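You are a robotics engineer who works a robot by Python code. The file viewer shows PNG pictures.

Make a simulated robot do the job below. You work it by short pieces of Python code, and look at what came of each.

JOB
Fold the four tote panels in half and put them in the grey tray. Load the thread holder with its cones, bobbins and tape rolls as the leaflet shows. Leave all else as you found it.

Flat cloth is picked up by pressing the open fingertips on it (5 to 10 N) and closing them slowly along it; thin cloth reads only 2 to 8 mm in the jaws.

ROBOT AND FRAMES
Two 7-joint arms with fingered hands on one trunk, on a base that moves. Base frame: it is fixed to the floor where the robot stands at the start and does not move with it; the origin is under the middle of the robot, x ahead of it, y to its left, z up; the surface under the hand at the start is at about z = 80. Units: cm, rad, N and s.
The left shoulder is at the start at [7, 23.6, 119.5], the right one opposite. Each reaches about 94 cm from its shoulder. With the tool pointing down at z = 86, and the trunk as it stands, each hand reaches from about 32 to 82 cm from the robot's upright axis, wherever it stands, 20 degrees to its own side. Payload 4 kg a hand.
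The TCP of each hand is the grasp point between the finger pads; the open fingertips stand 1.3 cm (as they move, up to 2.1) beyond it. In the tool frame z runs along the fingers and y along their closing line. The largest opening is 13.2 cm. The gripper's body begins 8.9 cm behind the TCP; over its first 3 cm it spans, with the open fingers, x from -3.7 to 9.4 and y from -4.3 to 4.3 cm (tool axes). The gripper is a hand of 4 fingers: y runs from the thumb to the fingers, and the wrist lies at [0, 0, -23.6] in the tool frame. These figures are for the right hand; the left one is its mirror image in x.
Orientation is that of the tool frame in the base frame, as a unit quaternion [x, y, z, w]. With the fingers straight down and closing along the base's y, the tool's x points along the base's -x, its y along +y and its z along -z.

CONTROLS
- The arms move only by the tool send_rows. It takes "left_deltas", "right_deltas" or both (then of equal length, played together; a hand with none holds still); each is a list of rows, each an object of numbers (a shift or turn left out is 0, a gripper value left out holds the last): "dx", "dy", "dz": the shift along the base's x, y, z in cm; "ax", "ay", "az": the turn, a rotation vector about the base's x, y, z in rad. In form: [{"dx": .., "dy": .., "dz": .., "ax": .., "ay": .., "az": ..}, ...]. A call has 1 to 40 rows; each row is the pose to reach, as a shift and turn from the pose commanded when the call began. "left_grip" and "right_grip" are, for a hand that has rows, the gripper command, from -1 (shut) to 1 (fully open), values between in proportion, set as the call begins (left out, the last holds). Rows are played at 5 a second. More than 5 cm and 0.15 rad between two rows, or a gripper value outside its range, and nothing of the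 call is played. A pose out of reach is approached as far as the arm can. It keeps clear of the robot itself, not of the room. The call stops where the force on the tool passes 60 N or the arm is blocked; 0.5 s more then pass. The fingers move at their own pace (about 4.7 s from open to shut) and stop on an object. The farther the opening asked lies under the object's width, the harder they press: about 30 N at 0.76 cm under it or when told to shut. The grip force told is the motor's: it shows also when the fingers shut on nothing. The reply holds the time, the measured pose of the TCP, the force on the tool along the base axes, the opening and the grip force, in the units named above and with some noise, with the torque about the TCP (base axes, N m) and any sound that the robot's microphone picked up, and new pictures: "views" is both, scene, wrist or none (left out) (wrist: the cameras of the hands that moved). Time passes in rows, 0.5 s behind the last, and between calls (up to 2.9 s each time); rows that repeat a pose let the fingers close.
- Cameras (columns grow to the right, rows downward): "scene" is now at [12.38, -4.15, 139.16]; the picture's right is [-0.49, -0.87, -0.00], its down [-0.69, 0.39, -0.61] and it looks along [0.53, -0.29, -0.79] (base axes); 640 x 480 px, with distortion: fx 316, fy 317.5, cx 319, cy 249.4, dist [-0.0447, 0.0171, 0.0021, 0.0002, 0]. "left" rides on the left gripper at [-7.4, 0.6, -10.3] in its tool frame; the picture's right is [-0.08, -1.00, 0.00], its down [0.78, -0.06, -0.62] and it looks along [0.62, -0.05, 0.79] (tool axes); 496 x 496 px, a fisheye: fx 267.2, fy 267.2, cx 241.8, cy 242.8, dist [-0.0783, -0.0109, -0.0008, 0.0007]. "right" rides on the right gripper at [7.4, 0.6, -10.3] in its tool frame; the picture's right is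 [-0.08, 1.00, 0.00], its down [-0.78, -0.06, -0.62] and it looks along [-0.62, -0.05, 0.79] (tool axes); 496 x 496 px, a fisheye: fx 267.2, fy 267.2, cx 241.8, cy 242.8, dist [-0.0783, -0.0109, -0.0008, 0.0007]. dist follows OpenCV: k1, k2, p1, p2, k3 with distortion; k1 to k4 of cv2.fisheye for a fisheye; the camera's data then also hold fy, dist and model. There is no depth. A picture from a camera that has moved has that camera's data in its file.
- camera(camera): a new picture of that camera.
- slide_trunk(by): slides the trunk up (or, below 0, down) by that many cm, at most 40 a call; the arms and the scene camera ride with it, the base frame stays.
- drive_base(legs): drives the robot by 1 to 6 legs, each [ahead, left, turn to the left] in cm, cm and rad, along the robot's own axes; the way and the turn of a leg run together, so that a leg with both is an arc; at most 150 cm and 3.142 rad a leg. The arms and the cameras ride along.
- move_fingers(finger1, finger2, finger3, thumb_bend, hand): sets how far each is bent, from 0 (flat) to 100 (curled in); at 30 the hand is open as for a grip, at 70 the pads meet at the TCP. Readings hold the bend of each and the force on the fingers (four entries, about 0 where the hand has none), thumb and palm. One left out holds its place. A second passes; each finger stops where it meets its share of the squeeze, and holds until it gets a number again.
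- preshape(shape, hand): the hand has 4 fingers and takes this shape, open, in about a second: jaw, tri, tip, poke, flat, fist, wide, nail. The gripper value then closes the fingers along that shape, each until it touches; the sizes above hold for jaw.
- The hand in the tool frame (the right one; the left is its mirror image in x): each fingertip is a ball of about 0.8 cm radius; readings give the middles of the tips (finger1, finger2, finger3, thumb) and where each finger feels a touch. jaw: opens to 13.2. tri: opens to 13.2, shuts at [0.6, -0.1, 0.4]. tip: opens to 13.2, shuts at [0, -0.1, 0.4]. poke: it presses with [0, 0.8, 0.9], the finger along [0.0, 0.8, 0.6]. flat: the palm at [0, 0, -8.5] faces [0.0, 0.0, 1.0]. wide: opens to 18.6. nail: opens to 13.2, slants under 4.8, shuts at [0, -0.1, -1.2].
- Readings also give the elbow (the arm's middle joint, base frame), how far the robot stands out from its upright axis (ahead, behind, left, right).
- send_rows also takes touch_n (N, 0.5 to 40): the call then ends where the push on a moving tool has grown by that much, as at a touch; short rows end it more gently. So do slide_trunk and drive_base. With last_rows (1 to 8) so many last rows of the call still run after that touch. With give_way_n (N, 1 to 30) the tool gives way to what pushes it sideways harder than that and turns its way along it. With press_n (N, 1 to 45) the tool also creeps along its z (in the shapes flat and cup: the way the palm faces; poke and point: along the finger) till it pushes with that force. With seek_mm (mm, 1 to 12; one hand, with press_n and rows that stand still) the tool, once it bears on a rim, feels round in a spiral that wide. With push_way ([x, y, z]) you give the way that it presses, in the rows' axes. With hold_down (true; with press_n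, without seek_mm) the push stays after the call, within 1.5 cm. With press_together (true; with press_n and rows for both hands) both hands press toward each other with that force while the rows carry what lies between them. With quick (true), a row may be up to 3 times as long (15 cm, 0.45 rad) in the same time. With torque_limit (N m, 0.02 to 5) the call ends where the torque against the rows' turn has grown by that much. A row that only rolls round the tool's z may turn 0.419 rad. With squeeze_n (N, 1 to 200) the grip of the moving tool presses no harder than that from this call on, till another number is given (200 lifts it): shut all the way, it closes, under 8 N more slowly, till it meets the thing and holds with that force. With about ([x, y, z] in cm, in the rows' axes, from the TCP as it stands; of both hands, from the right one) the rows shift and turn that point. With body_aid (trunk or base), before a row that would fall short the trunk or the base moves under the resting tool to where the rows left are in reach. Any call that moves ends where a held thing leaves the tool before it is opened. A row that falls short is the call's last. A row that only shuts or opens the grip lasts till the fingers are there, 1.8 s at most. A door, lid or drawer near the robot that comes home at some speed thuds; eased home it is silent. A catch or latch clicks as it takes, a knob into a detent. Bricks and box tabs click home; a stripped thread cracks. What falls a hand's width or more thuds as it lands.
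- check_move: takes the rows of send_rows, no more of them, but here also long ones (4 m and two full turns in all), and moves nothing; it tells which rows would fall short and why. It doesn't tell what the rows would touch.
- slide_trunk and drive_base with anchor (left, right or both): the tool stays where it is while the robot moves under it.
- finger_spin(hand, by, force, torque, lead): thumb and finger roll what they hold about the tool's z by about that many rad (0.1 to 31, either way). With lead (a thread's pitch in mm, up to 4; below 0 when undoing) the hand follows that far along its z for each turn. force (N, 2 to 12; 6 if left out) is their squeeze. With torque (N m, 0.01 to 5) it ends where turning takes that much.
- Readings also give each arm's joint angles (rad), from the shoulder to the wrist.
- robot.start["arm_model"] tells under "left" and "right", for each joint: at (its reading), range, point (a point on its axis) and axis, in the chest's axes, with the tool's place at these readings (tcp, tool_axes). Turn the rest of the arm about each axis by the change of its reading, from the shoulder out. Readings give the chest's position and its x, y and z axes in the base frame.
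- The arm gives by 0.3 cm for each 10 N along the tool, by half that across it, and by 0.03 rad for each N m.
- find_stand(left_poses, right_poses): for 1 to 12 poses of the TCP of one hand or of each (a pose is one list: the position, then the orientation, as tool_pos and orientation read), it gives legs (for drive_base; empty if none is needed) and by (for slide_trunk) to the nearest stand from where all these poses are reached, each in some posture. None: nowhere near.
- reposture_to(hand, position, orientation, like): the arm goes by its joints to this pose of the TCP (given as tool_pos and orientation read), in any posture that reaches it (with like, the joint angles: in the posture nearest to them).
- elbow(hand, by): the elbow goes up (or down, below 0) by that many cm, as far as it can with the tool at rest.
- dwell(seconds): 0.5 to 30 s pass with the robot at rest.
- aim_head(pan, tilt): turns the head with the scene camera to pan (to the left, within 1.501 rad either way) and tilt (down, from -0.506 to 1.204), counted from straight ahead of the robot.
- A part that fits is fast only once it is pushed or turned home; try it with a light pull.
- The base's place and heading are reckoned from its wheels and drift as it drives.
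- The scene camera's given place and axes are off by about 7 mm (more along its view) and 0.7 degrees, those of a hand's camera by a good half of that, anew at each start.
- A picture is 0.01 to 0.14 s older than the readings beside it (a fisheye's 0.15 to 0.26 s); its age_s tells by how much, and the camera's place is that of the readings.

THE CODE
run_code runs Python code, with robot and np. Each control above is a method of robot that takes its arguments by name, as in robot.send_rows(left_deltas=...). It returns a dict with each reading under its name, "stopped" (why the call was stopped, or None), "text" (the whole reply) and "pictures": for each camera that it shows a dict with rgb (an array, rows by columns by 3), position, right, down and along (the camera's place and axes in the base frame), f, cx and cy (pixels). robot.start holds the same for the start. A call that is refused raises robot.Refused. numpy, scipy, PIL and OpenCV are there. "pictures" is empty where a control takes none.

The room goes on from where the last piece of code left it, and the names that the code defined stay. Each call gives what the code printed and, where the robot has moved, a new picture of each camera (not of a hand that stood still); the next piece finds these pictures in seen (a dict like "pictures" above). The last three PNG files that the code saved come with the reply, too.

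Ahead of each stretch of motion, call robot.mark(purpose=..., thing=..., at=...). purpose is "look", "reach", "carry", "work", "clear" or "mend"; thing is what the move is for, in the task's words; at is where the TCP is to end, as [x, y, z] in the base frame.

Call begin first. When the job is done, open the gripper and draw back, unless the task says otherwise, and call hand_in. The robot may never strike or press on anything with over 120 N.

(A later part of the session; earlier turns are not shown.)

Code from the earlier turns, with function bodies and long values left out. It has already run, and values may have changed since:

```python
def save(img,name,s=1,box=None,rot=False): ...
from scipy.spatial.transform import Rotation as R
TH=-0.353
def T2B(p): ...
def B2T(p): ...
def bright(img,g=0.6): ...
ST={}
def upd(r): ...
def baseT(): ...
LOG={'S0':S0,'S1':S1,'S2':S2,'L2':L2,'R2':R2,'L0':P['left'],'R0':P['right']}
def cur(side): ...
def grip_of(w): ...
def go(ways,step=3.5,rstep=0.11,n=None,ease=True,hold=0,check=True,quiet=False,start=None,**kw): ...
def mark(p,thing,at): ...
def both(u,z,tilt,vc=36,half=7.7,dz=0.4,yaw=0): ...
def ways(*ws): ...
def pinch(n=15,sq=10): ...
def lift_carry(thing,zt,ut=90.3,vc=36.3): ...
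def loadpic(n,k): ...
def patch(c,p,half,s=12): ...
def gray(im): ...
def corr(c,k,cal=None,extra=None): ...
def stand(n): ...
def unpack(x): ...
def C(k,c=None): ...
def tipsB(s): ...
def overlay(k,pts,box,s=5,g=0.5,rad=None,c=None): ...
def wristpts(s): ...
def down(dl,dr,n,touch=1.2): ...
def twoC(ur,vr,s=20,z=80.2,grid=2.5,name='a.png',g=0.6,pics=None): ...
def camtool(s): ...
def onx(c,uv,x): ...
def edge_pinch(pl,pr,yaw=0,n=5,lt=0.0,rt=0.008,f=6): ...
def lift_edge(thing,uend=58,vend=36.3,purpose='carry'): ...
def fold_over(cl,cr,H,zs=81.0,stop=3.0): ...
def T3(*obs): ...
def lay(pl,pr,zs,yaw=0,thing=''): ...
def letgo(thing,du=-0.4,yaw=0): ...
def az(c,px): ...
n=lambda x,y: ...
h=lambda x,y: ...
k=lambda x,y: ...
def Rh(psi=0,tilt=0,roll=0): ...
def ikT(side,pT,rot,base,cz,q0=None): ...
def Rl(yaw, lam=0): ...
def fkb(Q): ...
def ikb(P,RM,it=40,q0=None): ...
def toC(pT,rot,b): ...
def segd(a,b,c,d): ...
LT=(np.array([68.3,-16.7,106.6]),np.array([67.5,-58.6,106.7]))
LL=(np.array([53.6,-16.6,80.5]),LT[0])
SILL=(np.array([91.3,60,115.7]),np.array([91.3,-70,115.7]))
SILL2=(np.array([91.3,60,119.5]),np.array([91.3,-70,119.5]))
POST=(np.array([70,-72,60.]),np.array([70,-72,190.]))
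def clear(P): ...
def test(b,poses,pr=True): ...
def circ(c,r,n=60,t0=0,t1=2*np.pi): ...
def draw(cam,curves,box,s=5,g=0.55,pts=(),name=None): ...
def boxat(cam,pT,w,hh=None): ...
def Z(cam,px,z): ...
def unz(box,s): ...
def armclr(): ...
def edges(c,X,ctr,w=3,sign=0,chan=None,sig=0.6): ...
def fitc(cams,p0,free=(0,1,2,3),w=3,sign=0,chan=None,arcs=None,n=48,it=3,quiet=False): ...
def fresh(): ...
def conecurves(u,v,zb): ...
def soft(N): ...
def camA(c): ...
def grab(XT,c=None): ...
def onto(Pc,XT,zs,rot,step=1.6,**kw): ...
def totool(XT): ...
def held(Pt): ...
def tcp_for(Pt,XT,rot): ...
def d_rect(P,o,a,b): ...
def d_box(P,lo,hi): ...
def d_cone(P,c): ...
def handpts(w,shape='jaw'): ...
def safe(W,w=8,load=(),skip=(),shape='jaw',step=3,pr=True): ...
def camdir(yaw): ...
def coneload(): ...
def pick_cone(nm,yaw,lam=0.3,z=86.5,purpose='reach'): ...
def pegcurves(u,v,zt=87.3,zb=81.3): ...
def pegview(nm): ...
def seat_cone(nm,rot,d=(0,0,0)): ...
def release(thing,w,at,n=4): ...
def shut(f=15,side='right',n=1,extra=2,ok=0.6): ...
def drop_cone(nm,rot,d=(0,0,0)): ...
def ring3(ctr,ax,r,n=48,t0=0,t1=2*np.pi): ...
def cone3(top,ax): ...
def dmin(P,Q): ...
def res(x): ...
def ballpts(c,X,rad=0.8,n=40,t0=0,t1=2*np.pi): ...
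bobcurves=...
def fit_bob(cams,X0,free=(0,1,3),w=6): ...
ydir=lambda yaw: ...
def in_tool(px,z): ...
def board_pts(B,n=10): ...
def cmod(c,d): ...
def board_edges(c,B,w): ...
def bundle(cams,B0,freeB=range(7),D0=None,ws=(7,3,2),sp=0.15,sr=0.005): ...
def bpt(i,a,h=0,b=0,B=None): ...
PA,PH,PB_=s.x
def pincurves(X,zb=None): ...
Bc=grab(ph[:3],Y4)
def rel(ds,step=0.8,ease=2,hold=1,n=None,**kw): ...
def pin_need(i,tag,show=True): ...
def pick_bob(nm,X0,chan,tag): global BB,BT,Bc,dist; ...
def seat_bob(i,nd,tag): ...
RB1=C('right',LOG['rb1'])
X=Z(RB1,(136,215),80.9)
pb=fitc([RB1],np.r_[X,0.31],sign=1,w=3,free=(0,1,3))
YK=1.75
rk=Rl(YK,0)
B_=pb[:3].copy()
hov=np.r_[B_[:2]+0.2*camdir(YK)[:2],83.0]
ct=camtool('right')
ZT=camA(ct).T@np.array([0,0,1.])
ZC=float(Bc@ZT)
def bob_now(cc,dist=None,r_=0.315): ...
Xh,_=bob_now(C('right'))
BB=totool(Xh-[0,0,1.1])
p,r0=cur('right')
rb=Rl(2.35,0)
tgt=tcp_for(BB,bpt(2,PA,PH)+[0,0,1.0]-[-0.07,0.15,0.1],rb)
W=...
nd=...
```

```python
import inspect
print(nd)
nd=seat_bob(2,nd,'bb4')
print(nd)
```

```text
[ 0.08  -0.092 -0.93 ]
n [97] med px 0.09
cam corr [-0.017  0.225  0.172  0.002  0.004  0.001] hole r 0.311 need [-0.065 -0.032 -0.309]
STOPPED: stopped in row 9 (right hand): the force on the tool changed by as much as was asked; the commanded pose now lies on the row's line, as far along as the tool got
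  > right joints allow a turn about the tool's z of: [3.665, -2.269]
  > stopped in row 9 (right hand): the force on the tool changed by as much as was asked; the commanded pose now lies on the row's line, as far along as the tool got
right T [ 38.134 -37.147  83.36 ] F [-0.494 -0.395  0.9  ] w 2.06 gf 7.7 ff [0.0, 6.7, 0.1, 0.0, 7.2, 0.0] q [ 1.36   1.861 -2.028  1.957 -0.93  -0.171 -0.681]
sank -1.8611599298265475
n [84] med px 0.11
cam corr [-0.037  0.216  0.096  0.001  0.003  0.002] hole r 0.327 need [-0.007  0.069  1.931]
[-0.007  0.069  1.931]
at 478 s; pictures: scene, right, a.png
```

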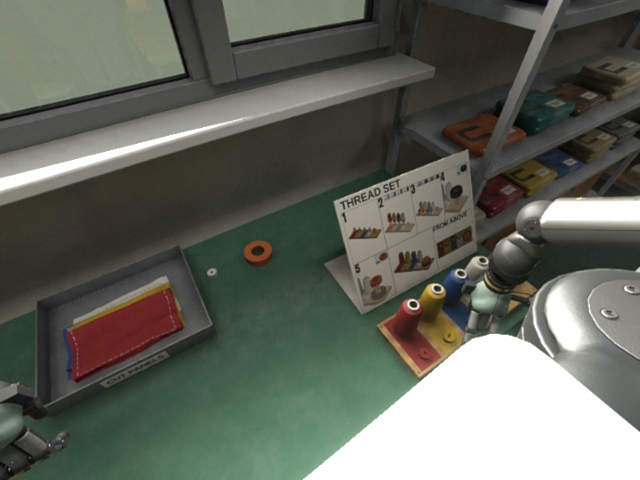

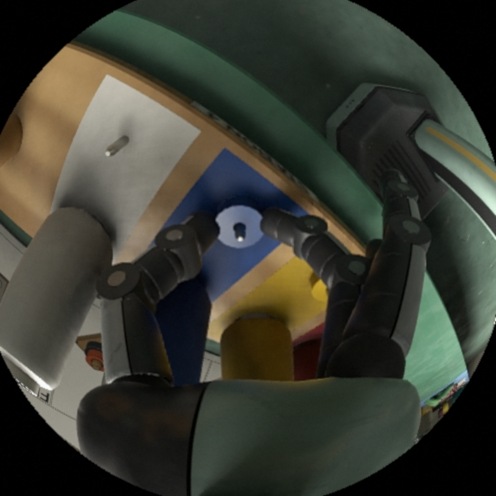

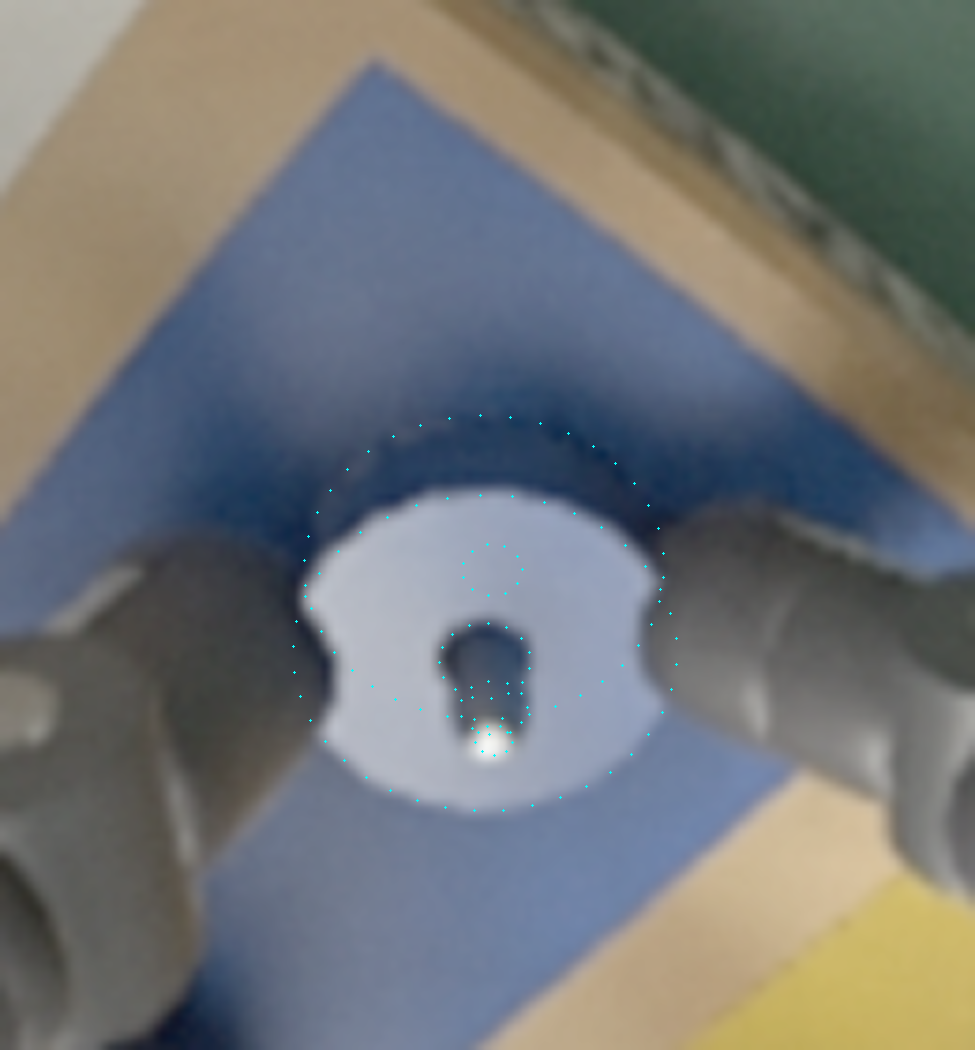

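```python
print(baseT(),ST['chest position'],{k_:v for k_,v in ST.items() if 'stand' in k_ or 'out' in k_})
import time
t=time.time()
poses=[('wb3.14',[86.9,12.4,81.7],Rl(3.14,0)),('wb3.3',[86.9,12.4,81.7],Rl(3.35,0)),('wb0',[86.9,12.4,81.7],Rl(0,0)),
('pin',[38.3,-44.6,83.4],Rl(2.3,0)),('pinup',[38.3,-44.6,87.4],Rl(2.3,0)),
('blk1.3',[88.7,-42,81.8],Rl(1.3,0.25)),('blk1.0',[88.7,-42,81.8],Rl(1.0,0.25)),('blk1.6',[88.7,-42,81.8],Rl(1.6,0.25)),
('org',[86.4,-1.8,81.8],Rl(1.57,0.2)),
('post1.2',[42.3,-54,91],Rl(1.2,0.2)),('post.6',[42.3,-54,91],Rl(.6,0.2)),('post2',[42.3,-54,91],Rl(2.0,0.2)),('post2lo',[42.3,-54,83],Rl(2.0,0.2))]
for b in [(14,5,0.2,132),(14,5,0.4,132),(13,8,0.5,132),(14,28,0.15,132)]:
    print(b);test(b,poses)
print(time.time()-t)
```

```text
6  1.  -3.3] elbow [ 54.  -0. 120.] clr leaflet/sill/post [np.float64(18.7), np.float64(6.8), np.float64(63.5)]
pin      e0.0 m0.42 j4 [ 1.3  2.1 -2.1  2.1 -0.8 -0.3 -0.6] elbow [ 18. -50. 134.] clr leaflet/sill/post [np.float64(24.7), np.float64(47.8), np.float64(35.5)]
pinup    e0.0 m0.34 j4 [ 1.3  2.1 -2.   2.2 -1.  -0.2 -0.6] elbow [ 16. -50. 135.] clr leaflet/sill/post [np.float64(24.7), np.float64(47.8), np.float64(35.6)]
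blk1.3   e0.0 m0.44 j4 [ 1.3  0.7 -2.   0.5 -0.8  0.3  0.5] elbow [ 56. -32. 123.] clr leaflet/sill/post [np.float64(4.8), np.float64(6.3), np.float64(29.4)]
blk1.0   e0.0 m0.39 j4 [ 1.3  0.7 -2.1  0.4 -0.8  0.3  0.8] elbow [ 56. -30. 123.] clr leaflet/sill/post [np.float64(4.9), np.float64(5.6), np.float64(30.7)]
blk1.6   e0.0 m0.41 j4 [ 1.3  0.7 -2.1  0.4 -0.7  0.5  0.2] elbow [ 55. -32. 123.] clr leaflet/sill/post [np.float64(4.4), np.float64(6.9), np.float64(27.7)]
org      e0.0 m0.45 j5 [ 1.3  0.3 -1.9  0.8 -1.  -0.1  0.8] elbow [ 59. -17. 124.] clr leaflet/sill/post [np.float64(8.6), np.float64(6.2), np.float64(49.1)]
post1.2  e0.0 m0.31 j2 [ 1.3  2.3 -1.9  2.  -0.9 -0.1  0.3] elbow [ 12. -48. 136.] clr leaflet/sill/post [np.float64(23.0), np.float64(47.9), np.float64(30.1)]
post.6   e0.0 m0.36 j2 [ 1.3  2.2 -1.9  2.1 -1.  -0.3  1. ] elbow [ 14. -49. 136.] clr leaflet/sill/post [np.float64(22.1), np.float64(46.7), np.float64(30.0)]
post2    e0.0 m0.33 j2 [ 1.4  2.2 -1.9  1.9 -0.9  0.1 -0.6] elbow [ 13. -49. 135.] clr leaflet/sill/post [np.float64(22.9), np.float64(47.9), np.float64(29.3)]
post2lo  e0.0 m0.40 j3 [ 1.4  2.1 -2.2  1.8 -0.7  0.1 -0.6] elbow [ 17. -50. 133.] clr leaflet/sill/post [np.float64(24.3), np.float64(49.3), np.float64(29.3)]
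(14, 5, 0.4, 132)
wb3.14   e0.1 m0.02 j3 [ 1.3 -0.  -2.5  0.3 -0.9  0.8 -0.4] elbow [ 60.   1. 122.] clr leaflet/sill/post [np.float64(18.7), np.float64(5.4), np.float64(63.2)]
wb3.3    e0.1 m0.02 j3 [ 1.3 -0.  -2.5  0.3 -0.9  0.8 -0.6] elbow [ 60.   1. 122.] clr leaflet/sill/post [np.float64(18.7), np.float64(5.4), np.float64(63.2)]
wb0      e0.1 m-0.21 j3 [ 1.5  0.  -2.8  0.6 -0.5  0.8 -3.2] elbow [ 61.  -0. 126.] clr leaflet/sill/post [np.float64(20.0), np.float64(5.7), np.float64(62.6)]
pin      e0.0 m0.36 j3 [ 1.   2.2 -2.2  2.1 -0.5 -0.1 -0.7] elbow [ 26. -47. 140.] clr leaflet/sill/post [np.float64(24.7), np.float64(47.9), np.float64(36.1)]
pinup    e0.0 m0.29 j2 [ 0.9  2.3 -2.1  2.2 -0.5 -0.1 -0.6] elbow [ 25. -46. 144.] clr leaflet/sill/post [np.float64(24.7), np.float64(47.9), np.float64(36.3)]
blk1.3   e0.0 m0.57 j3 [ 1.3  1.1 -2.   0.8 -0.7  0.2  0.6] elbow [ 57. -35. 126.] clr leaflet/sill/post [np.float64(6.0), np.float64(6.2), np.float64(29.4)]
blk1.0   e0.0 m0.59 j3 [ 1.3  1.1 -2.   0.8 -0.8  0.2  0.8] elbow [ 57. -34. 126.] clr leaflet/sill/post [np.float64(6.4), np.float64(5.2), np.float64(30.7)]
blk1.6   e0.0 m0.56 j3 [ 1.3  1.1 -2.   0.8 -0.7  0.3  0.3] elbow [ 56. -35. 126.] clr leaflet/sill/post [np.float64(5.6), np.float64(6.7), np.float64(27.7)]
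org      e0.0 m0.48 j5 [ 1.4  0.7 -1.9  1.2 -1.  -0.1  0.9] elbow [ 63. -20. 125.] clr leaflet/sill/post [np.float64(9.0), np.float64(5.7), np.float64(45.6)]
post1.2  e0.0 m0.26 j2 [ 0.7  2.3 -2.   2.  -0.2  0.1  0.4] elbow [ 27. -45. 148.] clr leaflet/sill/post [np.float64(23.0), np.float64(47.9), np.float64(30.1)]
post.6   e0.0 m0.25 j2 [ 0.8  2.3 -2.   2.  -0.4 -0.1  1. ] elbow [ 26. -45. 147.] clr leaflet/sill/post [np.float64(22.1), np.float64(46.7), np.float64(30.0)]
post2    e0.0 m0.24 j2 [ 0.8  2.3 -2.   1.9 -0.3  0.3 -0.4] elbow [ 24. -45. 145.] clr leaflet/sill/post [np.float64(22.9), np.float64(47.9), np.float64(29.3)]
post2lo  e0.0 m0.28 j3 [ 1.2  2.2 -2.3  1.7 -0.4  0.2 -0.6] elbow [ 23. -47. 137.] clr leaflet/sill/post [np.float64(24.3), np.float64(49.3), np.float64(29.3)]
(13, 8, 0.5, 132)
wb3.14   e0.0 m0.42 j5 [ 1.4  0.3 -2.1  0.6 -1.   0.4 -0.6] elbow [ 63.  -0. 124.] clr leaflet/sill/post [np.float64(18.2), np.float64(2.5), np.float64(64.2)]
wb3.3    e0.0 m0.42 j3 [ 1.4  0.3 -2.1  0.6 -1.   0.4 -0.8] elbow [ 63.  -0. 124.] clr leaflet/sill/post [np.float64(18.2), np.float64(2.5), np.float64(64.2)]
wb0      e0.1 m-0.20 j3 [ 1.6  0.3 -2.8  0.9 -0.5  0.6 -3.2] elbow [ 64.   1. 129.] clr leaflet/sill/post [np.float64(22.3), np.float64(5.1), np.float64(64.8)]
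pin      e0.0 m0.27 j3 [ 0.9  2.2 -2.3  2.  -0.3 -0.  -0.7] elbow [ 30. -42. 142.] clr leaflet/sill/post [np.float64(24.7), np.float64(48.0), np.float64(36.8)]
pinup    e0.0 m0.31 j2 [ 0.7  2.3 -2.2  2.  -0.2  0.  -0.6] elbow [ 31. -41. 146.] clr leaflet/sill/post [np.float64(24.7), np.float64(48.0), np.float64(37.1)]
blk1.3   e0.0 m0.53 j3 [ 1.2  1.2 -2.   0.7 -0.6  0.4  0.6] elbow [ 57. -30. 126.] clr leaflet/sill/post [np.float64(5.6), np.float64(6.6), np.float64(29.4)]
blk1.0   e0.0 m0.54 j3 [ 1.2  1.2 -2.   0.7 -0.7  0.3  0.8] elbow [ 58. -29. 125.] clr leaflet/sill/post [np.float64(6.1), np.float64(5.5), np.float64(30.7)]
blk1.6   e0.0 m0.51 j3 [ 1.2  1.2 -2.1  0.6 -0.6  0.5  0.3] elbow [ 57. -30. 125.] clr leaflet/sill/post [np.float64(5.1), np.float64(7.2), np.float64(27.7)]
org      e0.0 m0.52 j5 [ 1.4  0.9 -1.9  1.3 -0.9 -0.1  0.9] elbow [ 63. -20. 126.] clr leaflet/sill/post [np.float64(9.5), np.float64(5.7), np.float64(46.3)]
post1.2  e0.0 m0.29 j2 [ 0.6  2.3 -2.2  1.8  0.   0.2  0.5] elbow [ 32. -40. 147.] clr leaflet/sill/post [np.float64(23.0), np.float64(47.9), np.float64(30.1)]
post.6   e0.0 m0.28 j2 [ 0.6  2.3 -2.1  1.9 -0.1  0.   1.1] elbow [ 32. -40. 148.] clr leaflet/sill/post [np.float64(22.1), np.float64(46.7), np.float64(30.0)]
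post2    e0.0 m0.25 j2 [ 0.8  2.3 -2.2  1.7 -0.1  0.4 -0.4] elbow [ 29. -41. 145.] clr leaflet/sill/post [np.float64(22.9), np.float64(47.9), np.float64(29.3)]
post2lo  e0.0 m0.21 j3 [ 1.3  2.3 -2.4  1.6 -0.4  0.3 -0.6] elbow [ 24. -43. 136.] clr leaflet/sill/post [np.float64(24.3), np.float64(49.2), np.float64(29.3)]
(14, 28, 0.15, 132)
wb3.14   e0.0 m0.07 j3 [ 1.3  0.1 -2.5  0.3 -0.9  0.7 -0.8] elbow [ 58.  10. 122.] clr leaflet/sill/post [np.float64(26.4), np.float64(4.4), np.float64(76.9)]
wb3.3    e0.0 m0.07 j3 [ 1.3  0.1 -2.5  0.3 -0.9  0.7 -1. ] elbow [ 58.  10. 122.] clr leaflet/sill/post [np.float64(26.4), np.float64(4.4), np.float64(76.9)]
wb0      e0.2 m-0.33 j3 [ 1.5  0.1 -2.9  0.7 -0.3  0.8 -3.3] elbow [ 59.   8. 128.] clr leaflet/sill/post [np.float64(25.5), np.float64(5.8), np.float64(74.7)]
pin      e0.0 m0.39 j3 [ 1.5  1.9 -2.2  1.3 -0.9  0.2 -1.1] elbow [ 21. -29. 131.] clr leaflet/sill/post [np.float64(24.6), np.float64(47.4), np.float64(37.1)]
pinup    e0.0 m0.43 j5 [ 1.4  2.  -2.   1.3 -1.   0.2 -1.2] elbow [ 19. -28. 132.] clr leaflet/sill/post [np.float64(24.7), np.float64(47.4), np.float64(37.1)]
blk1.3   e9.3 m-0.16 j3 [ 1.1  0.7 -2.7  0.1 -0.   0.9  1. ] elbow [ 50. -13. 118.] clr leaflet/sill/post [np.float64(-1.5), np.float64(12.6), np.float64(33.6)]
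blk1.0   e9.2 m-0.20 j3 [ 1.   0.7 -2.8 -0.  -0.1  1.   1.4] elbow [ 50. -11. 116.] clr leaflet/sill/post [np.float64(-1.6), np.float64(11.6), np.float64(34.7)]
blk1.6   e10.9 m-0.15 j3 [ 1.   0.7 -2.7 -0.1  0.1  1.1  0.8] elbow [ 49. -12. 115.] clr leaflet/sill/post [np.float64(-2.0), np.float64(12.4), np.float64(34.1)]
org      e0.0 m0.55 j5 [ 1.4  0.7 -1.9  0.9 -0.9  0.   0.5] elbow [ 55.  -8. 125.] clr leaflet/sill/post [np.float64(11.7), np.float64(6.7), np.float64(58.9)]
post1.2  e0.0 m0.47 j5 [ 1.6  1.9 -2.   1.  -1.   0.3 -0.3] elbow [ 22. -29. 131.] clr leaflet/sill/post [np.float64(23.0), np.float64(47.9), np.float64(30.1)]
post.6   e0.0 m0.45 j5 [ 1.6  1.9 -2.   1.1 -1.   0.1  0.4] elbow [ 21. -29. 131.] clr leaflet/sill/post [np.float64(22.1), np.float64(46.7), np.float64(30.0)]
post2    e0.0 m0.44 j3 [ 1.3  1.7 -2.1  0.7 -0.9  0.8 -1. ] elbow [ 28. -29. 131.] clr leaflet/sill/post [np.float64(22.9), np.float64(46.3), np.float64(29.3)]
post2lo  e0.0 m0.52 j3 [ 0.4  1.5 -2.   0.6  0.4  0.9  0.1] elbow [ 31. -28. 127.] clr leaflet/sill/post [np.float64(24.3), np.float64(49.3), np.float64(29.3)]
0.1213531494140625
at 478 s; pictures: none, as the robot has not moved
```

```python
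print(SILL,SILL2,POST,LT,LL)
print({k_:v for k_,v in ST.items() if not k_.startswith('left') and not k_.startswith('right') and k_ not in('text','pictures')})
def armpts(b,p,r_):
    a,m_=toC(p,r_,b);Q,e,m,P=ikb(a[None],m_[None],60)
    Rb=R.from_rotvec([0,0,TH+b[2]]).as_matrix();c=T2B([b[0],b[1],b[3]])+Rb@np.array([0.53,0.1,0])
    return Q[0],B2T(P[0]@Rb.T+c)
q,P=armpts((13,8,0.5,132),[86.9,12.4,83],Rl(3.14,0));print(q,np.round(P,1))
q,P=armpts((13,8,0.5,124),[86.9,12.4,83],Rl(3.14,0));print(q,np.round(P,1),clear(P))
print(robot.start['arm_model']['right'])
from PIL import Image
im=Image.fromarray(seen['right']['rgb'][60:300,300:496]).resize((196*5,240*5),Image.BICUBIC);im.save('a.png')
im=Image.fromarray(seen['scene']['rgb'][170:380,430:640]).resize((210*5,210*5),Image.BICUBIC);im.save('b.png')
```

```text
(array([ 91.3,  60. , 115.7]), array([ 91.3, -70. , 115.7])) (array([ 91.3,  60. , 119.5]), array([ 91.3, -70. , 119.5])) (array([ 70., -72.,  60.]), array([ 70., -72., 190.])) (array([ 68.3, -16.7, 106.6]), array([ 67.5, -58.6, 106.7])) (array([ 53.6, -16.6,  80.5]), array([ 68.3, -16.7, 106.6]))
{'stopped': None, 'time_s': 478.3, 'trunk travel left (down, up)': [-79.7, 14.3], 'robot x, y, heading': [16.65, 11.42, -0.277], 'stands out': [52.0, 29.0, 56.0, 64.0], 'chest position': [17.14, 11.56, 131.75], 'chest axes': [[0.962, -0.2731, -0.002], [0.2731, 0.962, 0.0009], [0.0017, -0.0014, 1.0]], 'head pan, tilt': [-0.621, 0.85], 'arm_model': {'left': {'at': [2.1485, 0.04887, -1.89962, 1.62857, -1.2418, 0.55641, -1.55928], 'range': [[-1.15192, 2.96706], [-0.40143, 2.56563], [-2.56563, 2.56563], [0.03491, 2.51327], [-1.46608, 1.46608], [-2.00713, 2.00713], [-3.00197, 3.00197]], 'point': [[6.64, 16.47, 0.02], [6.64, 23.79, 0.0], [15.34, 24.31, 5.71], [36.32, 22.56, 18.27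], [43.66, -3.99, 12.27], [47.84, -4.01, 5.63], [47.87, -4.01, 0.13]], 'axis': [[0.0, -1.0, 0.002], [-0.5487, 0.0017, 0.836], [-0.835, -0.0499, -0.5479], [0.5061, 0.3209, -0.8006], [-0.8461, 0.0048, -0.533], [0.0053, 1.0, 0.0006], [-0.0057, -0.0006, 1.0]], 'slides': [False, False, False, False, False, False, False], 'tcp': [47.98, -4.0, -18.01], 'tool_axes': [[-1.0, -0.0062, -0.0058], [-0.0062, 1.0, 0.0006], [0.0057, 0.0006, -1.0]]}, 'right': {'at': [-0.13177, 2.17573, -0.03665, 1.80956, -1.22138, 0.5236, 0.36826], 'range': [[-1.15192, 2.96706], [-0.40143, 2.56563], [-2.56563, 2.56563], [0.03491, 2.51327], [-1.46608, 1.46608], [-2.00713, 2.00713], [-3.00197, 3.00197]], 'point': [[6.64, -15.98, 0.08], [6.64, -23.31, 0.1], [7.4, -31.87, 5.99], [12.27, -51.91, 19.25], [39.62, -49.56, 12.81], [41.1, -53.3, 6.07], [41.17, -53.36, 0.57]], 'axis': [[0.0, -1.0, 0.002], [-0.9917, 0.0003, 0.1283], [0.073, -0.8214, 0.5657], [0.1418, 0.57, 0.8093], [0.3043, -0.8031, 0.5123], [0.9336, 0.3583, 0.0071], [0.0117, -0.0107, -0.9999]], 'slides': [False, False, False, False, False, False, False], 'tcp': [41.38, -53.55, -17.56], 'tool_axes': [[-0.9999, 0.0019, -0.0117], [0.002, 0.9999, -0.0107], [0.0117, -0.0107, -0.9999]]}}, 'stopped in row 4 (right hand)': 'the held thing left the tool; the commanded pose is now the measured one', 'stopped in row 1 (left hand)': 'the held thing left the tool; the commanded pose is now the measured one', 'stopped in row 3 (right hand)': "the force on the tool changed by as much as was asked; the commanded pose now lies on the row's line, as far along as the tool got", 'stopped in row 6 (right hand)': "the force on the tool changed by as much as was asked; the commanded pose now lies on the row's line, as far along as the tool got", 'stopped in row 4 (left hand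)': "the force on the tool changed by as much as was asked; the commanded pose now lies on the row's line, as far along as the tool got", 'stopped in row 5 (left hand)': "the force on the tool changed by as much as was asked; the commanded pose now lies on the row's line, as far along as the tool got", 'taken': '', 'stopped in row 9 (right hand)': "the force on the tool changed by as much as was asked; the commanded pose now lies on the row's line, as far along as the tool got", 'heard': 'thud', 'stopped in row 10 (right hand)': "the force on the tool changed by as much as was asked; the commanded pose now lies on the row's line, as far along as the tool got", 'stopped in row 11 (right hand)': "the force on the tool changed by as much as was asked; the commanded pose now lies on the row's line, as far along as the tool got", 'stopped in row 13 (right hand)': "the force on the tool changed by as much as was asked; the commanded pose now lies on the row's line, as far along as the tool got", 'stopped in row 5 (right hand)': "the force on the tool changed by as much as was asked; the commanded pose now lies on the row's line, as far along as the tool got"}
[ 1.419  0.338 -2.134  0.643 -1.059  0.383 -0.622] [[ 26.9  -2.5 132.1]
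 [ 30.4  -8.9 132.1]
 [ 40.6  -7.3 130.6]
 [ 63.7  -1.  125.5]
 [ 84.5  14.1 113.9]
 [ 86.9  12.4 106.6]
 [ 86.9  12.4 101.1]
 [ 86.9  12.4  83. ]]
[ 1.617  0.43  -2.179  0.889 -1.12   0.395 -0.532] [[ 26.9  -2.5 124.1]
 [ 30.4  -8.9 124.1]
 [ 40.8  -8.2 124.6]
 [ 64.9  -3.9 123.9]
 [ 84.3  13.9 113.9]
 [ 86.9  12.4 106.6]
 [ 86.9  12.4 101.1]
 [ 86.9  12.4  83. ]] [np.float64(15.3), np.float64(2.2), np.float64(61.4)]
{'at': [-0.13177, 2.17573, -0.03665, 1.80956, -1.22138, 0.5236, 0.36826], 'range': [[-1.15192, 2.96706], [-0.40143, 2.56563], [-2.56563, 2.56563], [0.03491, 2.51327], [-1.46608, 1.46608], [-2.00713, 2.00713], [-3.00197, 3.00197]], 'point': [[6.64, -15.98, 0.08], [6.64, -23.31, 0.1], [7.4, -31.87, 5.99], [12.27, -51.91, 19.25], [39.62, -49.56, 12.81], [41.1, -53.3, 6.07], [41.17, -53.36, 0.57]], 'axis': [[0.0, -1.0, 0.002], [-0.9917, 0.0003, 0.1283], [0.073, -0.8214, 0.5657], [0.1418, 0.57, 0.8093], [0.3043, -0.8031, 0.5123], [0.9336, 0.3583, 0.0071], [0.0117, -0.0107, -0.9999]], 'slides': [False, False, False, False, False, False, False], 'tcp': [41.38, -53.55, -17.56], 'tool_axes': [[-0.9999, 0.0019, -0.0117], [0.002, 0.9999, -0.0107], [0.0117, -0.0107, -0.9999]]}
at 478 s; pictures: a.png, b.png
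```

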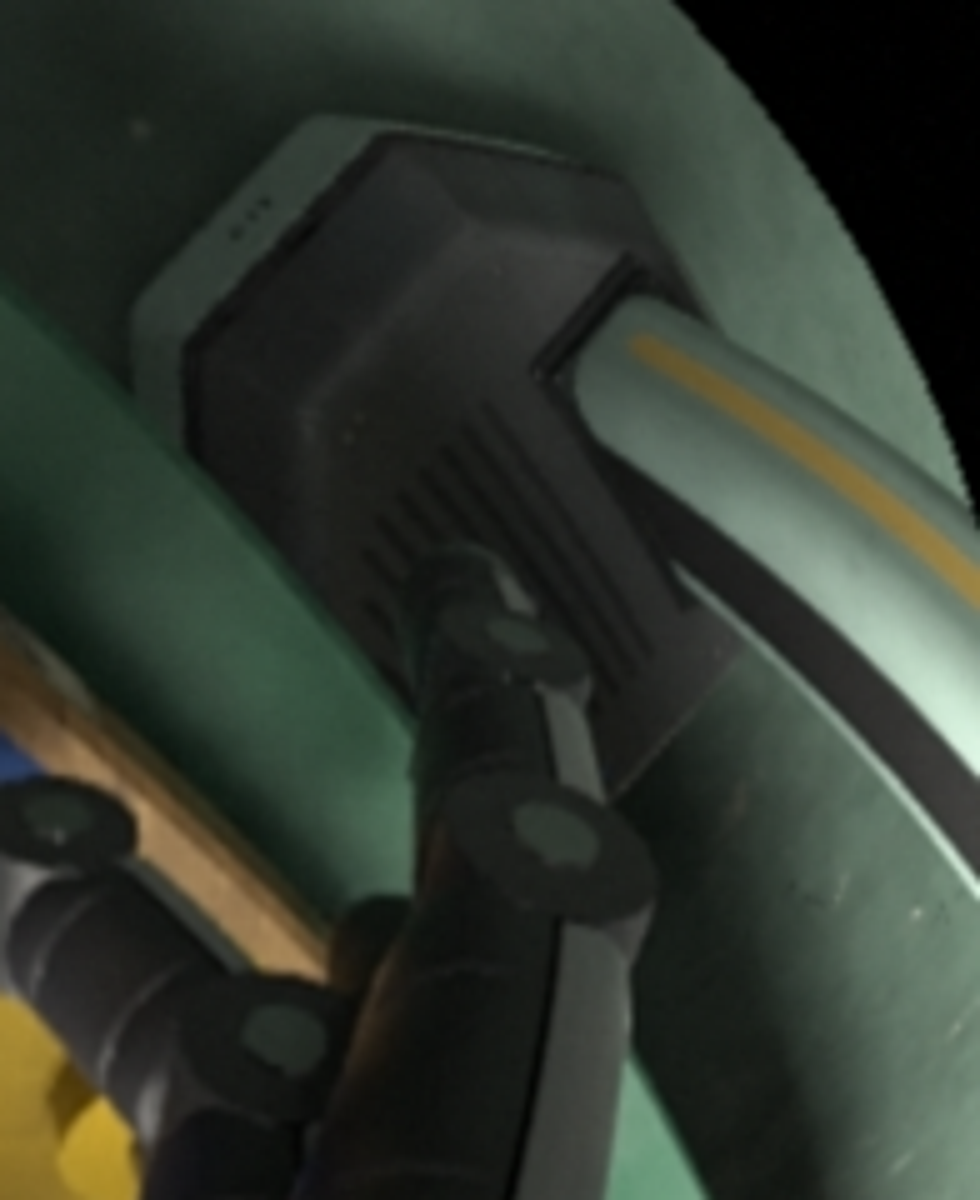

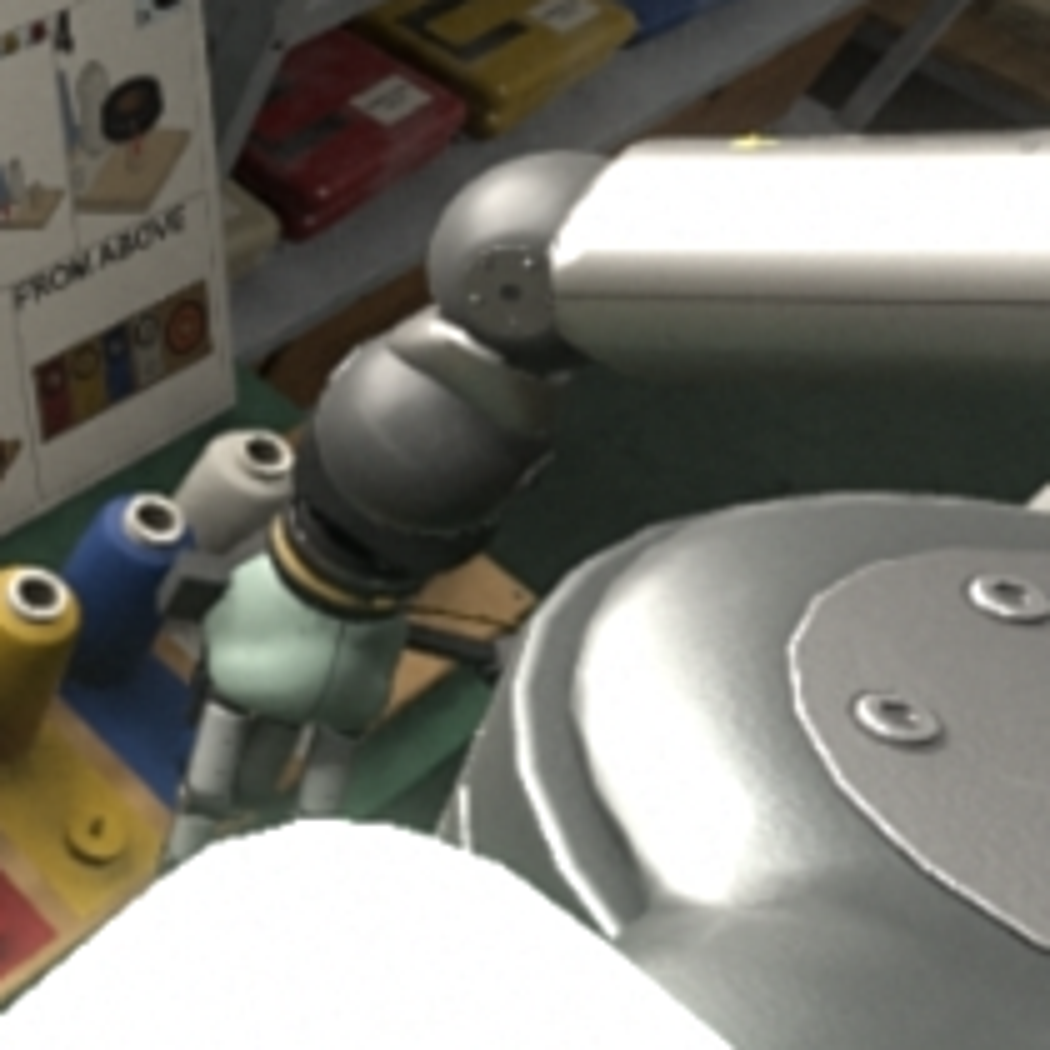

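```python
poses=[('wb',[86.9,12.4,83],Rl(3.2,0)),('wblo',[86.9,12.4,81.7],Rl(3.2,0)),('pin',[38.3,-44.6,83.4],Rl(2.3,0)),('pinup',[37,-30,87.4],Rl(2.3,0)),('mid',[36.8,-19,87.8],Rl(2.3,0)),('mid2',[44,-9.5,87.8],Rl(2.3,0)),
('blk',[88.7,-42,81.8],Rl(1.4,0.2)),('org',[86.4,-1.8,81.8],Rl(1.57,0.15)),('post',[42.3,-54,93],Rl(1.2,0.2)),('postlo',[42.3,-54,83],Rl(1.2,0.2)),('over',[38,-30,100],Rl(1.2,0.2))]
res=[]
for u0 in (13,14.5,16):
  for v0 in (6,10,14,18):
    for h in (0.25,0.33,0.4,0.47,0.55):
        b=(u0,v0,h,132)
        X=[toC(p,r_,b) for _,p,r_ in poses];Q,e,m,P=ikb(np.array([x[0] for x in X]),np.array([x[1] for x in X]),60)
        Rb=R.from_rotvec([0,0,TH+b[2]]).as_matrix();c=T2B([b[0],b[1],b[3]])+Rb@np.array([0.53,0.1,0])
        mm=m.min(1)-0.1*e;cl=np.array([clear(B2T(P[i]@Rb.T+c)) for i in range(len(poses))])
        res.append((round(mm.min(),2),poses[mm.argmin()][0],b,cl.min(0)))
res.sort(key=lambda x:-x[0])
for r_ in res[:25]: print(r_)
```

```text
(np.float64(-0.05), 'mid2', (14.5, 18, 0.55, 132), array([ 1.3,  0.8, 28.2]))
(np.float64(-0.06), 'mid2', (13, 14, 0.47, 132), array([ 0.4,  1.6, 29. ]))
(np.float64(-0.07), 'mid2', (13, 14, 0.55, 132), array([ 1.4,  1.3, 29.1]))
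(np.float64(-0.07), 'mid2', (16, 18, 0.47, 132), array([ 0.8,  0.8, 29. ]))
(np.float64(-0.07), 'mid2', (16, 18, 0.55, 132), array([ 1.5,  0.6, 29.2]))
(np.float64(-0.08), 'mid2', (14.5, 14, 0.4, 132), array([ 2.3,  1.6, 29.1]))
(np.float64(-0.09), 'over', (14.5, 14, 0.33, 132), array([ 1.6,  2. , 29.1]))
(np.float64(-0.09), 'mid2', (14.5, 14, 0.47, 132), array([ 3.4,  1.3, 29.1]))
(np.float64(-0.1), 'mid2', (14.5, 14, 0.55, 132), array([ 4.1,  1. , 29.1]))
(np.float64(-0.1), 'over', (16, 14, 0.33, 132), array([ 3.6,  1.6, 29.1]))
(np.float64(-0.1), 'mid2', (16, 14, 0.4, 132), array([ 4.6,  1.3, 29.1]))
(np.float64(-0.11), 'mid2', (16, 14, 0.47, 132), array([ 5.2,  1. , 29.1]))
(np.float64(-0.12), 'over', (13, 10, 0.55, 132), array([ 5.2,  1.5, 29.1]))
(np.float64(-0.12), 'over', (16, 14, 0.25, 132), array([ 1.9,  2.3, 29.1]))
(np.float64(-0.12), 'mid2', (16, 14, 0.55, 132), array([ 5.6,  0.7, 29.1]))
(np.float64(-0.12), 'blk', (16, 18, 0.4, 132), array([-0.2,  1.1, 28.9]))
(np.float64(-0.13), 'mid2', (14.5, 10, 0.55, 132), array([ 6.2,  1.2, 29.1]))
(np.float64(-0.14), 'blk', (13, 14, 0.4, 132), array([ 1.3,  2. , 28.8]))
(np.float64(-0.15), 'over', (13, 10, 0.47, 132), array([ 4.6,  2. , 29.1]))
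(np.float64(-0.15), 'mid2', (16, 10, 0.55, 132), array([ 6.8,  1. , 29.1]))
(np.float64(-0.16), 'over', (14.5, 10, 0.47, 132), array([ 5.9,  1.6, 29.1]))
(np.float64(-0.16), 'over', (16, 10, 0.47, 132), array([ 6.6,  1.3, 29.1]))
(np.float64(-0.18), 'over', (13, 10, 0.4, 132), array([ 3.6,  3. , 29.1]))
(np.float64(-0.18), 'blk', (14.5, 14, 0.25, 132), array([-0.8,  3.9, 29.4]))
(np.float64(-0.19), 'over', (13, 10, 0.33, 132), array([ 2.3,  4.7, 29.1]))
at 478 s; pictures: none, as the robot has not moved
```

```python
poses=[('wb',[86.9,12.4,83],Rl(3.2,0)),('wblo',[86.9,12.4,81.7],Rl(3.2,0)),('pre',[62,12,87],Rl(2.9,0))]
for b in [(11.7,16.5,0.4,132),(11.7,16.5,0.48,132),(14,17,0.33,132),(14,17,0.4,132),(15,18,0.3,132)]:
    print(b);test(b,poses)
pl=robot.camera(camera='left')['pictures']['left']
save(pl['rgb'],'a.png') if False else Image.fromarray(pl['rgb']).resize((992,992)).save('a.png')
Image.fromarray(LOG['S0']['rgb']).resize((1280,960)).save('b.png')
print(cur('left'),B2T(ST['left_elbow']) if 'left_elbow' in ST else [k_ for k_ in ST if 'elbow' in k_])
```

```text
(11.7, 16.5, 0.4, 132)
wb       e0.0 m0.39 j3 [ 1.4  0.3 -2.2  0.5 -1.1  0.5 -0.8] elbow [ 61.   4. 125.] clr leaflet/sill/post [np.float64(21.7), np.float64(2.2), np.float64(69.5)]
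wblo     e0.0 m0.35 j3 [ 1.4  0.3 -2.2  0.4 -1.   0.5 -0.8] elbow [ 60.   5. 123.] clr leaflet/sill/post [np.float64(21.8), np.float64(3.0), np.float64(70.4)]
pre      e0.0 m0.39 j5 [ 1.6  0.8 -2.1  1.9 -1.1 -0.1  0.2] elbow [ 61. -13. 132.] clr leaflet/sill/post [np.float64(20.1), np.float64(23.2), np.float64(53.6)]
(11.7, 16.5, 0.48, 132)
wb       e0.0 m0.42 j5 [ 1.4  0.5 -2.1  0.7 -1.   0.3 -0.8] elbow [ 63.   1. 126.] clr leaflet/sill/post [np.float64(20.5), np.float64(1.6), np.float64(66.9)]
wblo     e0.0 m0.44 j5 [ 1.4  0.5 -2.1  0.7 -1.   0.4 -0.8] elbow [ 63.   2. 125.] clr leaflet/sill/post [np.float64(20.2), np.float64(2.1), np.float64(67.6)]
pre      e0.0 m0.38 j5 [ 1.6  0.9 -2.1  2.  -1.1 -0.2  0.2] elbow [ 61. -13. 132.] clr leaflet/sill/post [np.float64(19.7), np.float64(22.9), np.float64(53.3)]
(14, 17, 0.33, 132)
wb       e0.0 m0.40 j5 [ 1.4  0.3 -2.1  0.6 -1.1  0.4 -0.8] elbow [ 62.   2. 125.] clr leaflet/sill/post [np.float64(20.5), np.float64(1.8), np.float64(67.6)]
wblo     e0.0 m0.41 j3 [ 1.4  0.2 -2.2  0.6 -1.   0.4 -0.8] elbow [ 62.   3. 124.] clr leaflet/sill/post [np.float64(20.4), np.float64(2.4), np.float64(68.4)]
pre      e0.0 m0.39 j5 [ 1.6  0.7 -2.1  2.  -1.1 -0.2  0.2] elbow [ 62. -13. 132.] clr leaflet/sill/post [np.float64(20.0), np.float64(23.1), np.float64(53.4)]
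(14, 17, 0.4, 132)
wb       e0.0 m0.42 j5 [ 1.4  0.4 -2.1  0.8 -1.   0.3 -0.7] elbow [ 64.  -0. 127.] clr leaflet/sill/post [np.float64(19.7), np.float64(1.5), np.float64(65.5)]
wblo     e0.0 m0.43 j5 [ 1.4  0.4 -2.1  0.8 -1.   0.3 -0.8] elbow [ 64.   0. 125.] clr leaflet/sill/post [np.float64(19.4), np.float64(1.9), np.float64(66.2)]
pre      e0.0 m0.38 j5 [ 1.6  0.8 -2.1  2.  -1.1 -0.2  0.2] elbow [ 63. -13. 132.] clr leaflet/sill/post [np.float64(19.6), np.float64(22.9), np.float64(53.2)]
(15, 18, 0.3, 132)
wb       e0.0 m0.41 j5 [ 1.4  0.3 -2.1  0.7 -1.1  0.4 -0.8] elbow [ 63.   1. 126.] clr leaflet/sill/post [np.float64(20.2), np.float64(1.7), np.float64(66.9)]
wblo     e0.0 m0.42 j5 [ 1.4  0.3 -2.1  0.6 -1.   0.4 -0.8] elbow [ 63.   2. 125.] clr leaflet/sill/post [np.float64(20.0), np.float64(2.1), np.float64(67.7)]
pre      e0.0 m0.39 j5 [ 1.6  0.7 -2.1  2.  -1.1 -0.2  0.2] elbow [ 62. -13. 132.] clr leaflet/sill/post [np.float64(19.9), np.float64(23.0), np.float64(53.4)]
(array([54.869, 44.961, 98.98 ]), Rotation.from_matrix(array([[-0.278, -0.956,  0.095],
                            [-0.961,  0.276, -0.026],
                            [-0.001, -0.098, -0.995]]))) [ 37.878  67.881 139.1  ]
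at 478 s; pictures: a.png, b.png
```

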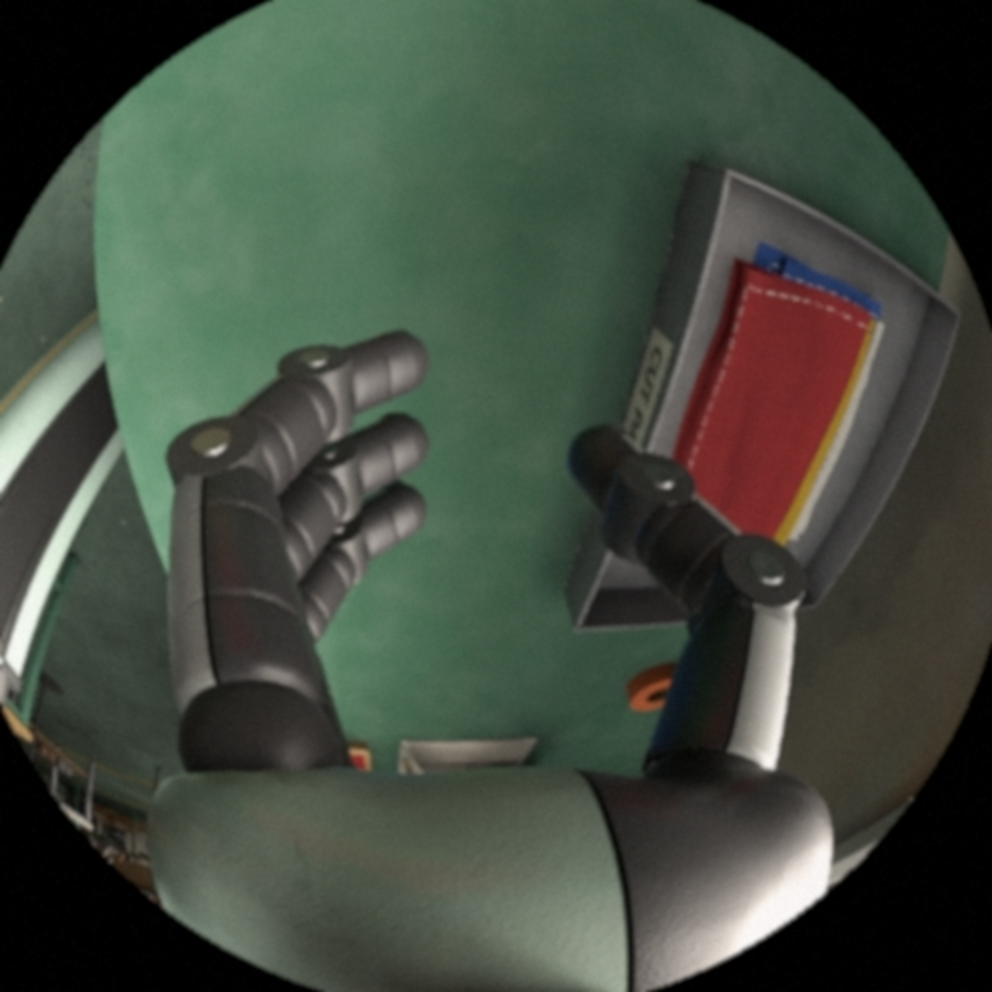

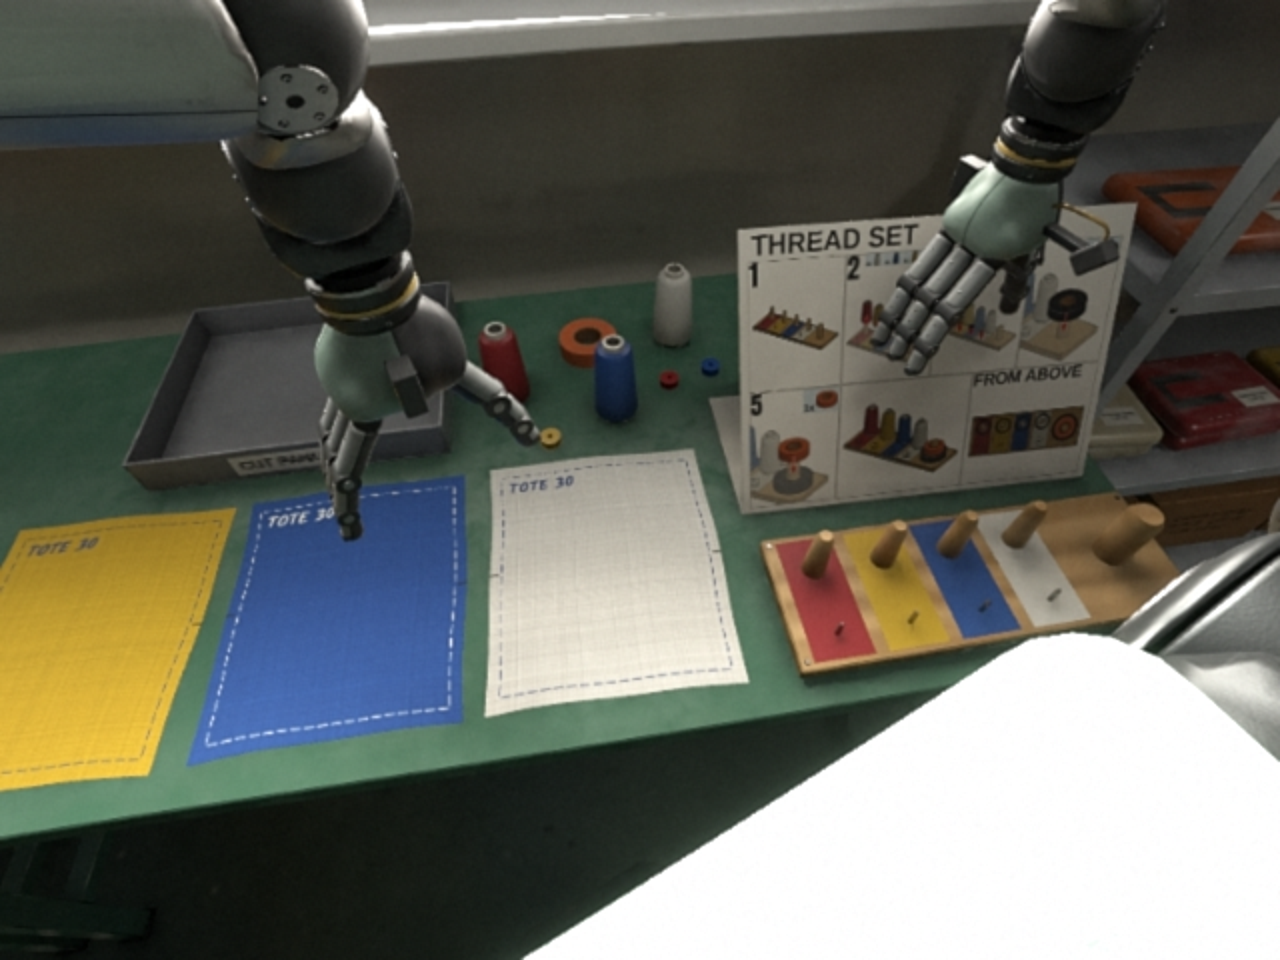

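```python
p,r0=cur('right')
W=[(p+[0,0,2.6],r0),(p+[-0.5,2.5,4.0],r0),([36.9,-29,87.7],r0),([36.5,-20,88.3],r0),([44,-9.5,88],Rl(2.4,0)),([56,-3,87.5],Rl(2.7,0))]
safe(W,4.1,shape='tip')
mark('clear','blue bobbin',[56,-3,87.5])
r=upd(robot.send_rows(right_deltas=[{}],right_grip=grip_of(4.1)));print(ST['right_width'],ST['right_finger forces'])
assert ST['right_width']>3.3
r=go({'right':W})
```

```text
rows 19 margin 0.03 {'leaflet': (8.8, 14, 12), 'table': (3.9, 0, 4), 'red': (1.7, 9, 12), 'blue': (1.8, 2, 12), 'white': (2.4, 0, 13), 'yellow': (2.5, 5, 12)}
4.21 [0.0, 0.0, 0.0, 0.1, 0.5, 0.0]
  > right joints allow a turn about the tool's z of: [2.967, -3.142]
right T [55.93  -2.925 87.51 ] F [-0.252 -1.052  0.6  ] w 4.03 gf 0.1 ff [0.0, 0.1, 0.0, 0.0, 0.1, 0.0] q [ 1.447  0.857 -1.85   2.026 -1.264 -0.237  0.093]
at 484 s; pictures: scene, right
```

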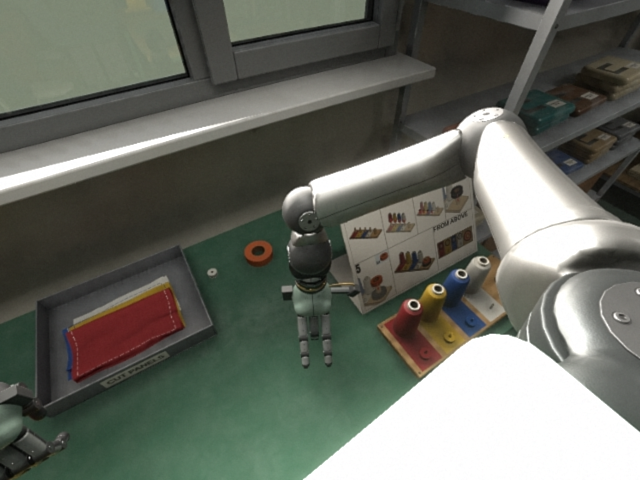

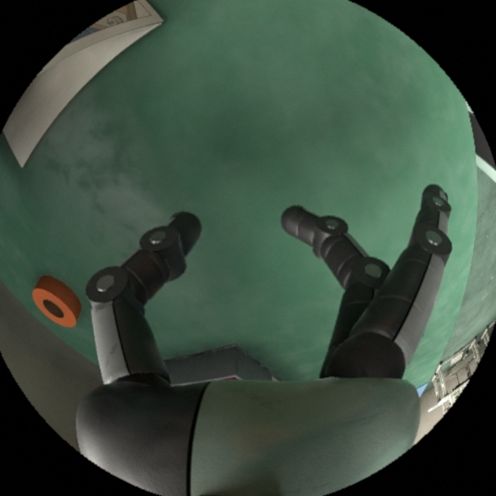

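```python
b=baseT();print(b)
LOG['N_scene']=seen['scene'];NB=b.copy()
mark('reach','white bobbin',[86.9,12.4,83])
r=upd(robot.drive_base(legs=[[0,0,0.335]]));print(r['stopped'],baseT(),cur('right')[0],ST['chest position'])
fresh()
cs=C('scene');print(B2T(cs['position']))
Image.fromarray(seen['scene']['rgb']).resize((1280,960),Image.BICUBIC).save('a.png')
```

```text
[11.675 16.472  0.076]
None [11.798 17.007  0.412] [59.974 12.739 87.58 ] [17.33, 11.97, 131.73]
[ 25.367  18.214 151.642]
at 485 s; pictures: scene, right, left, a.png
```

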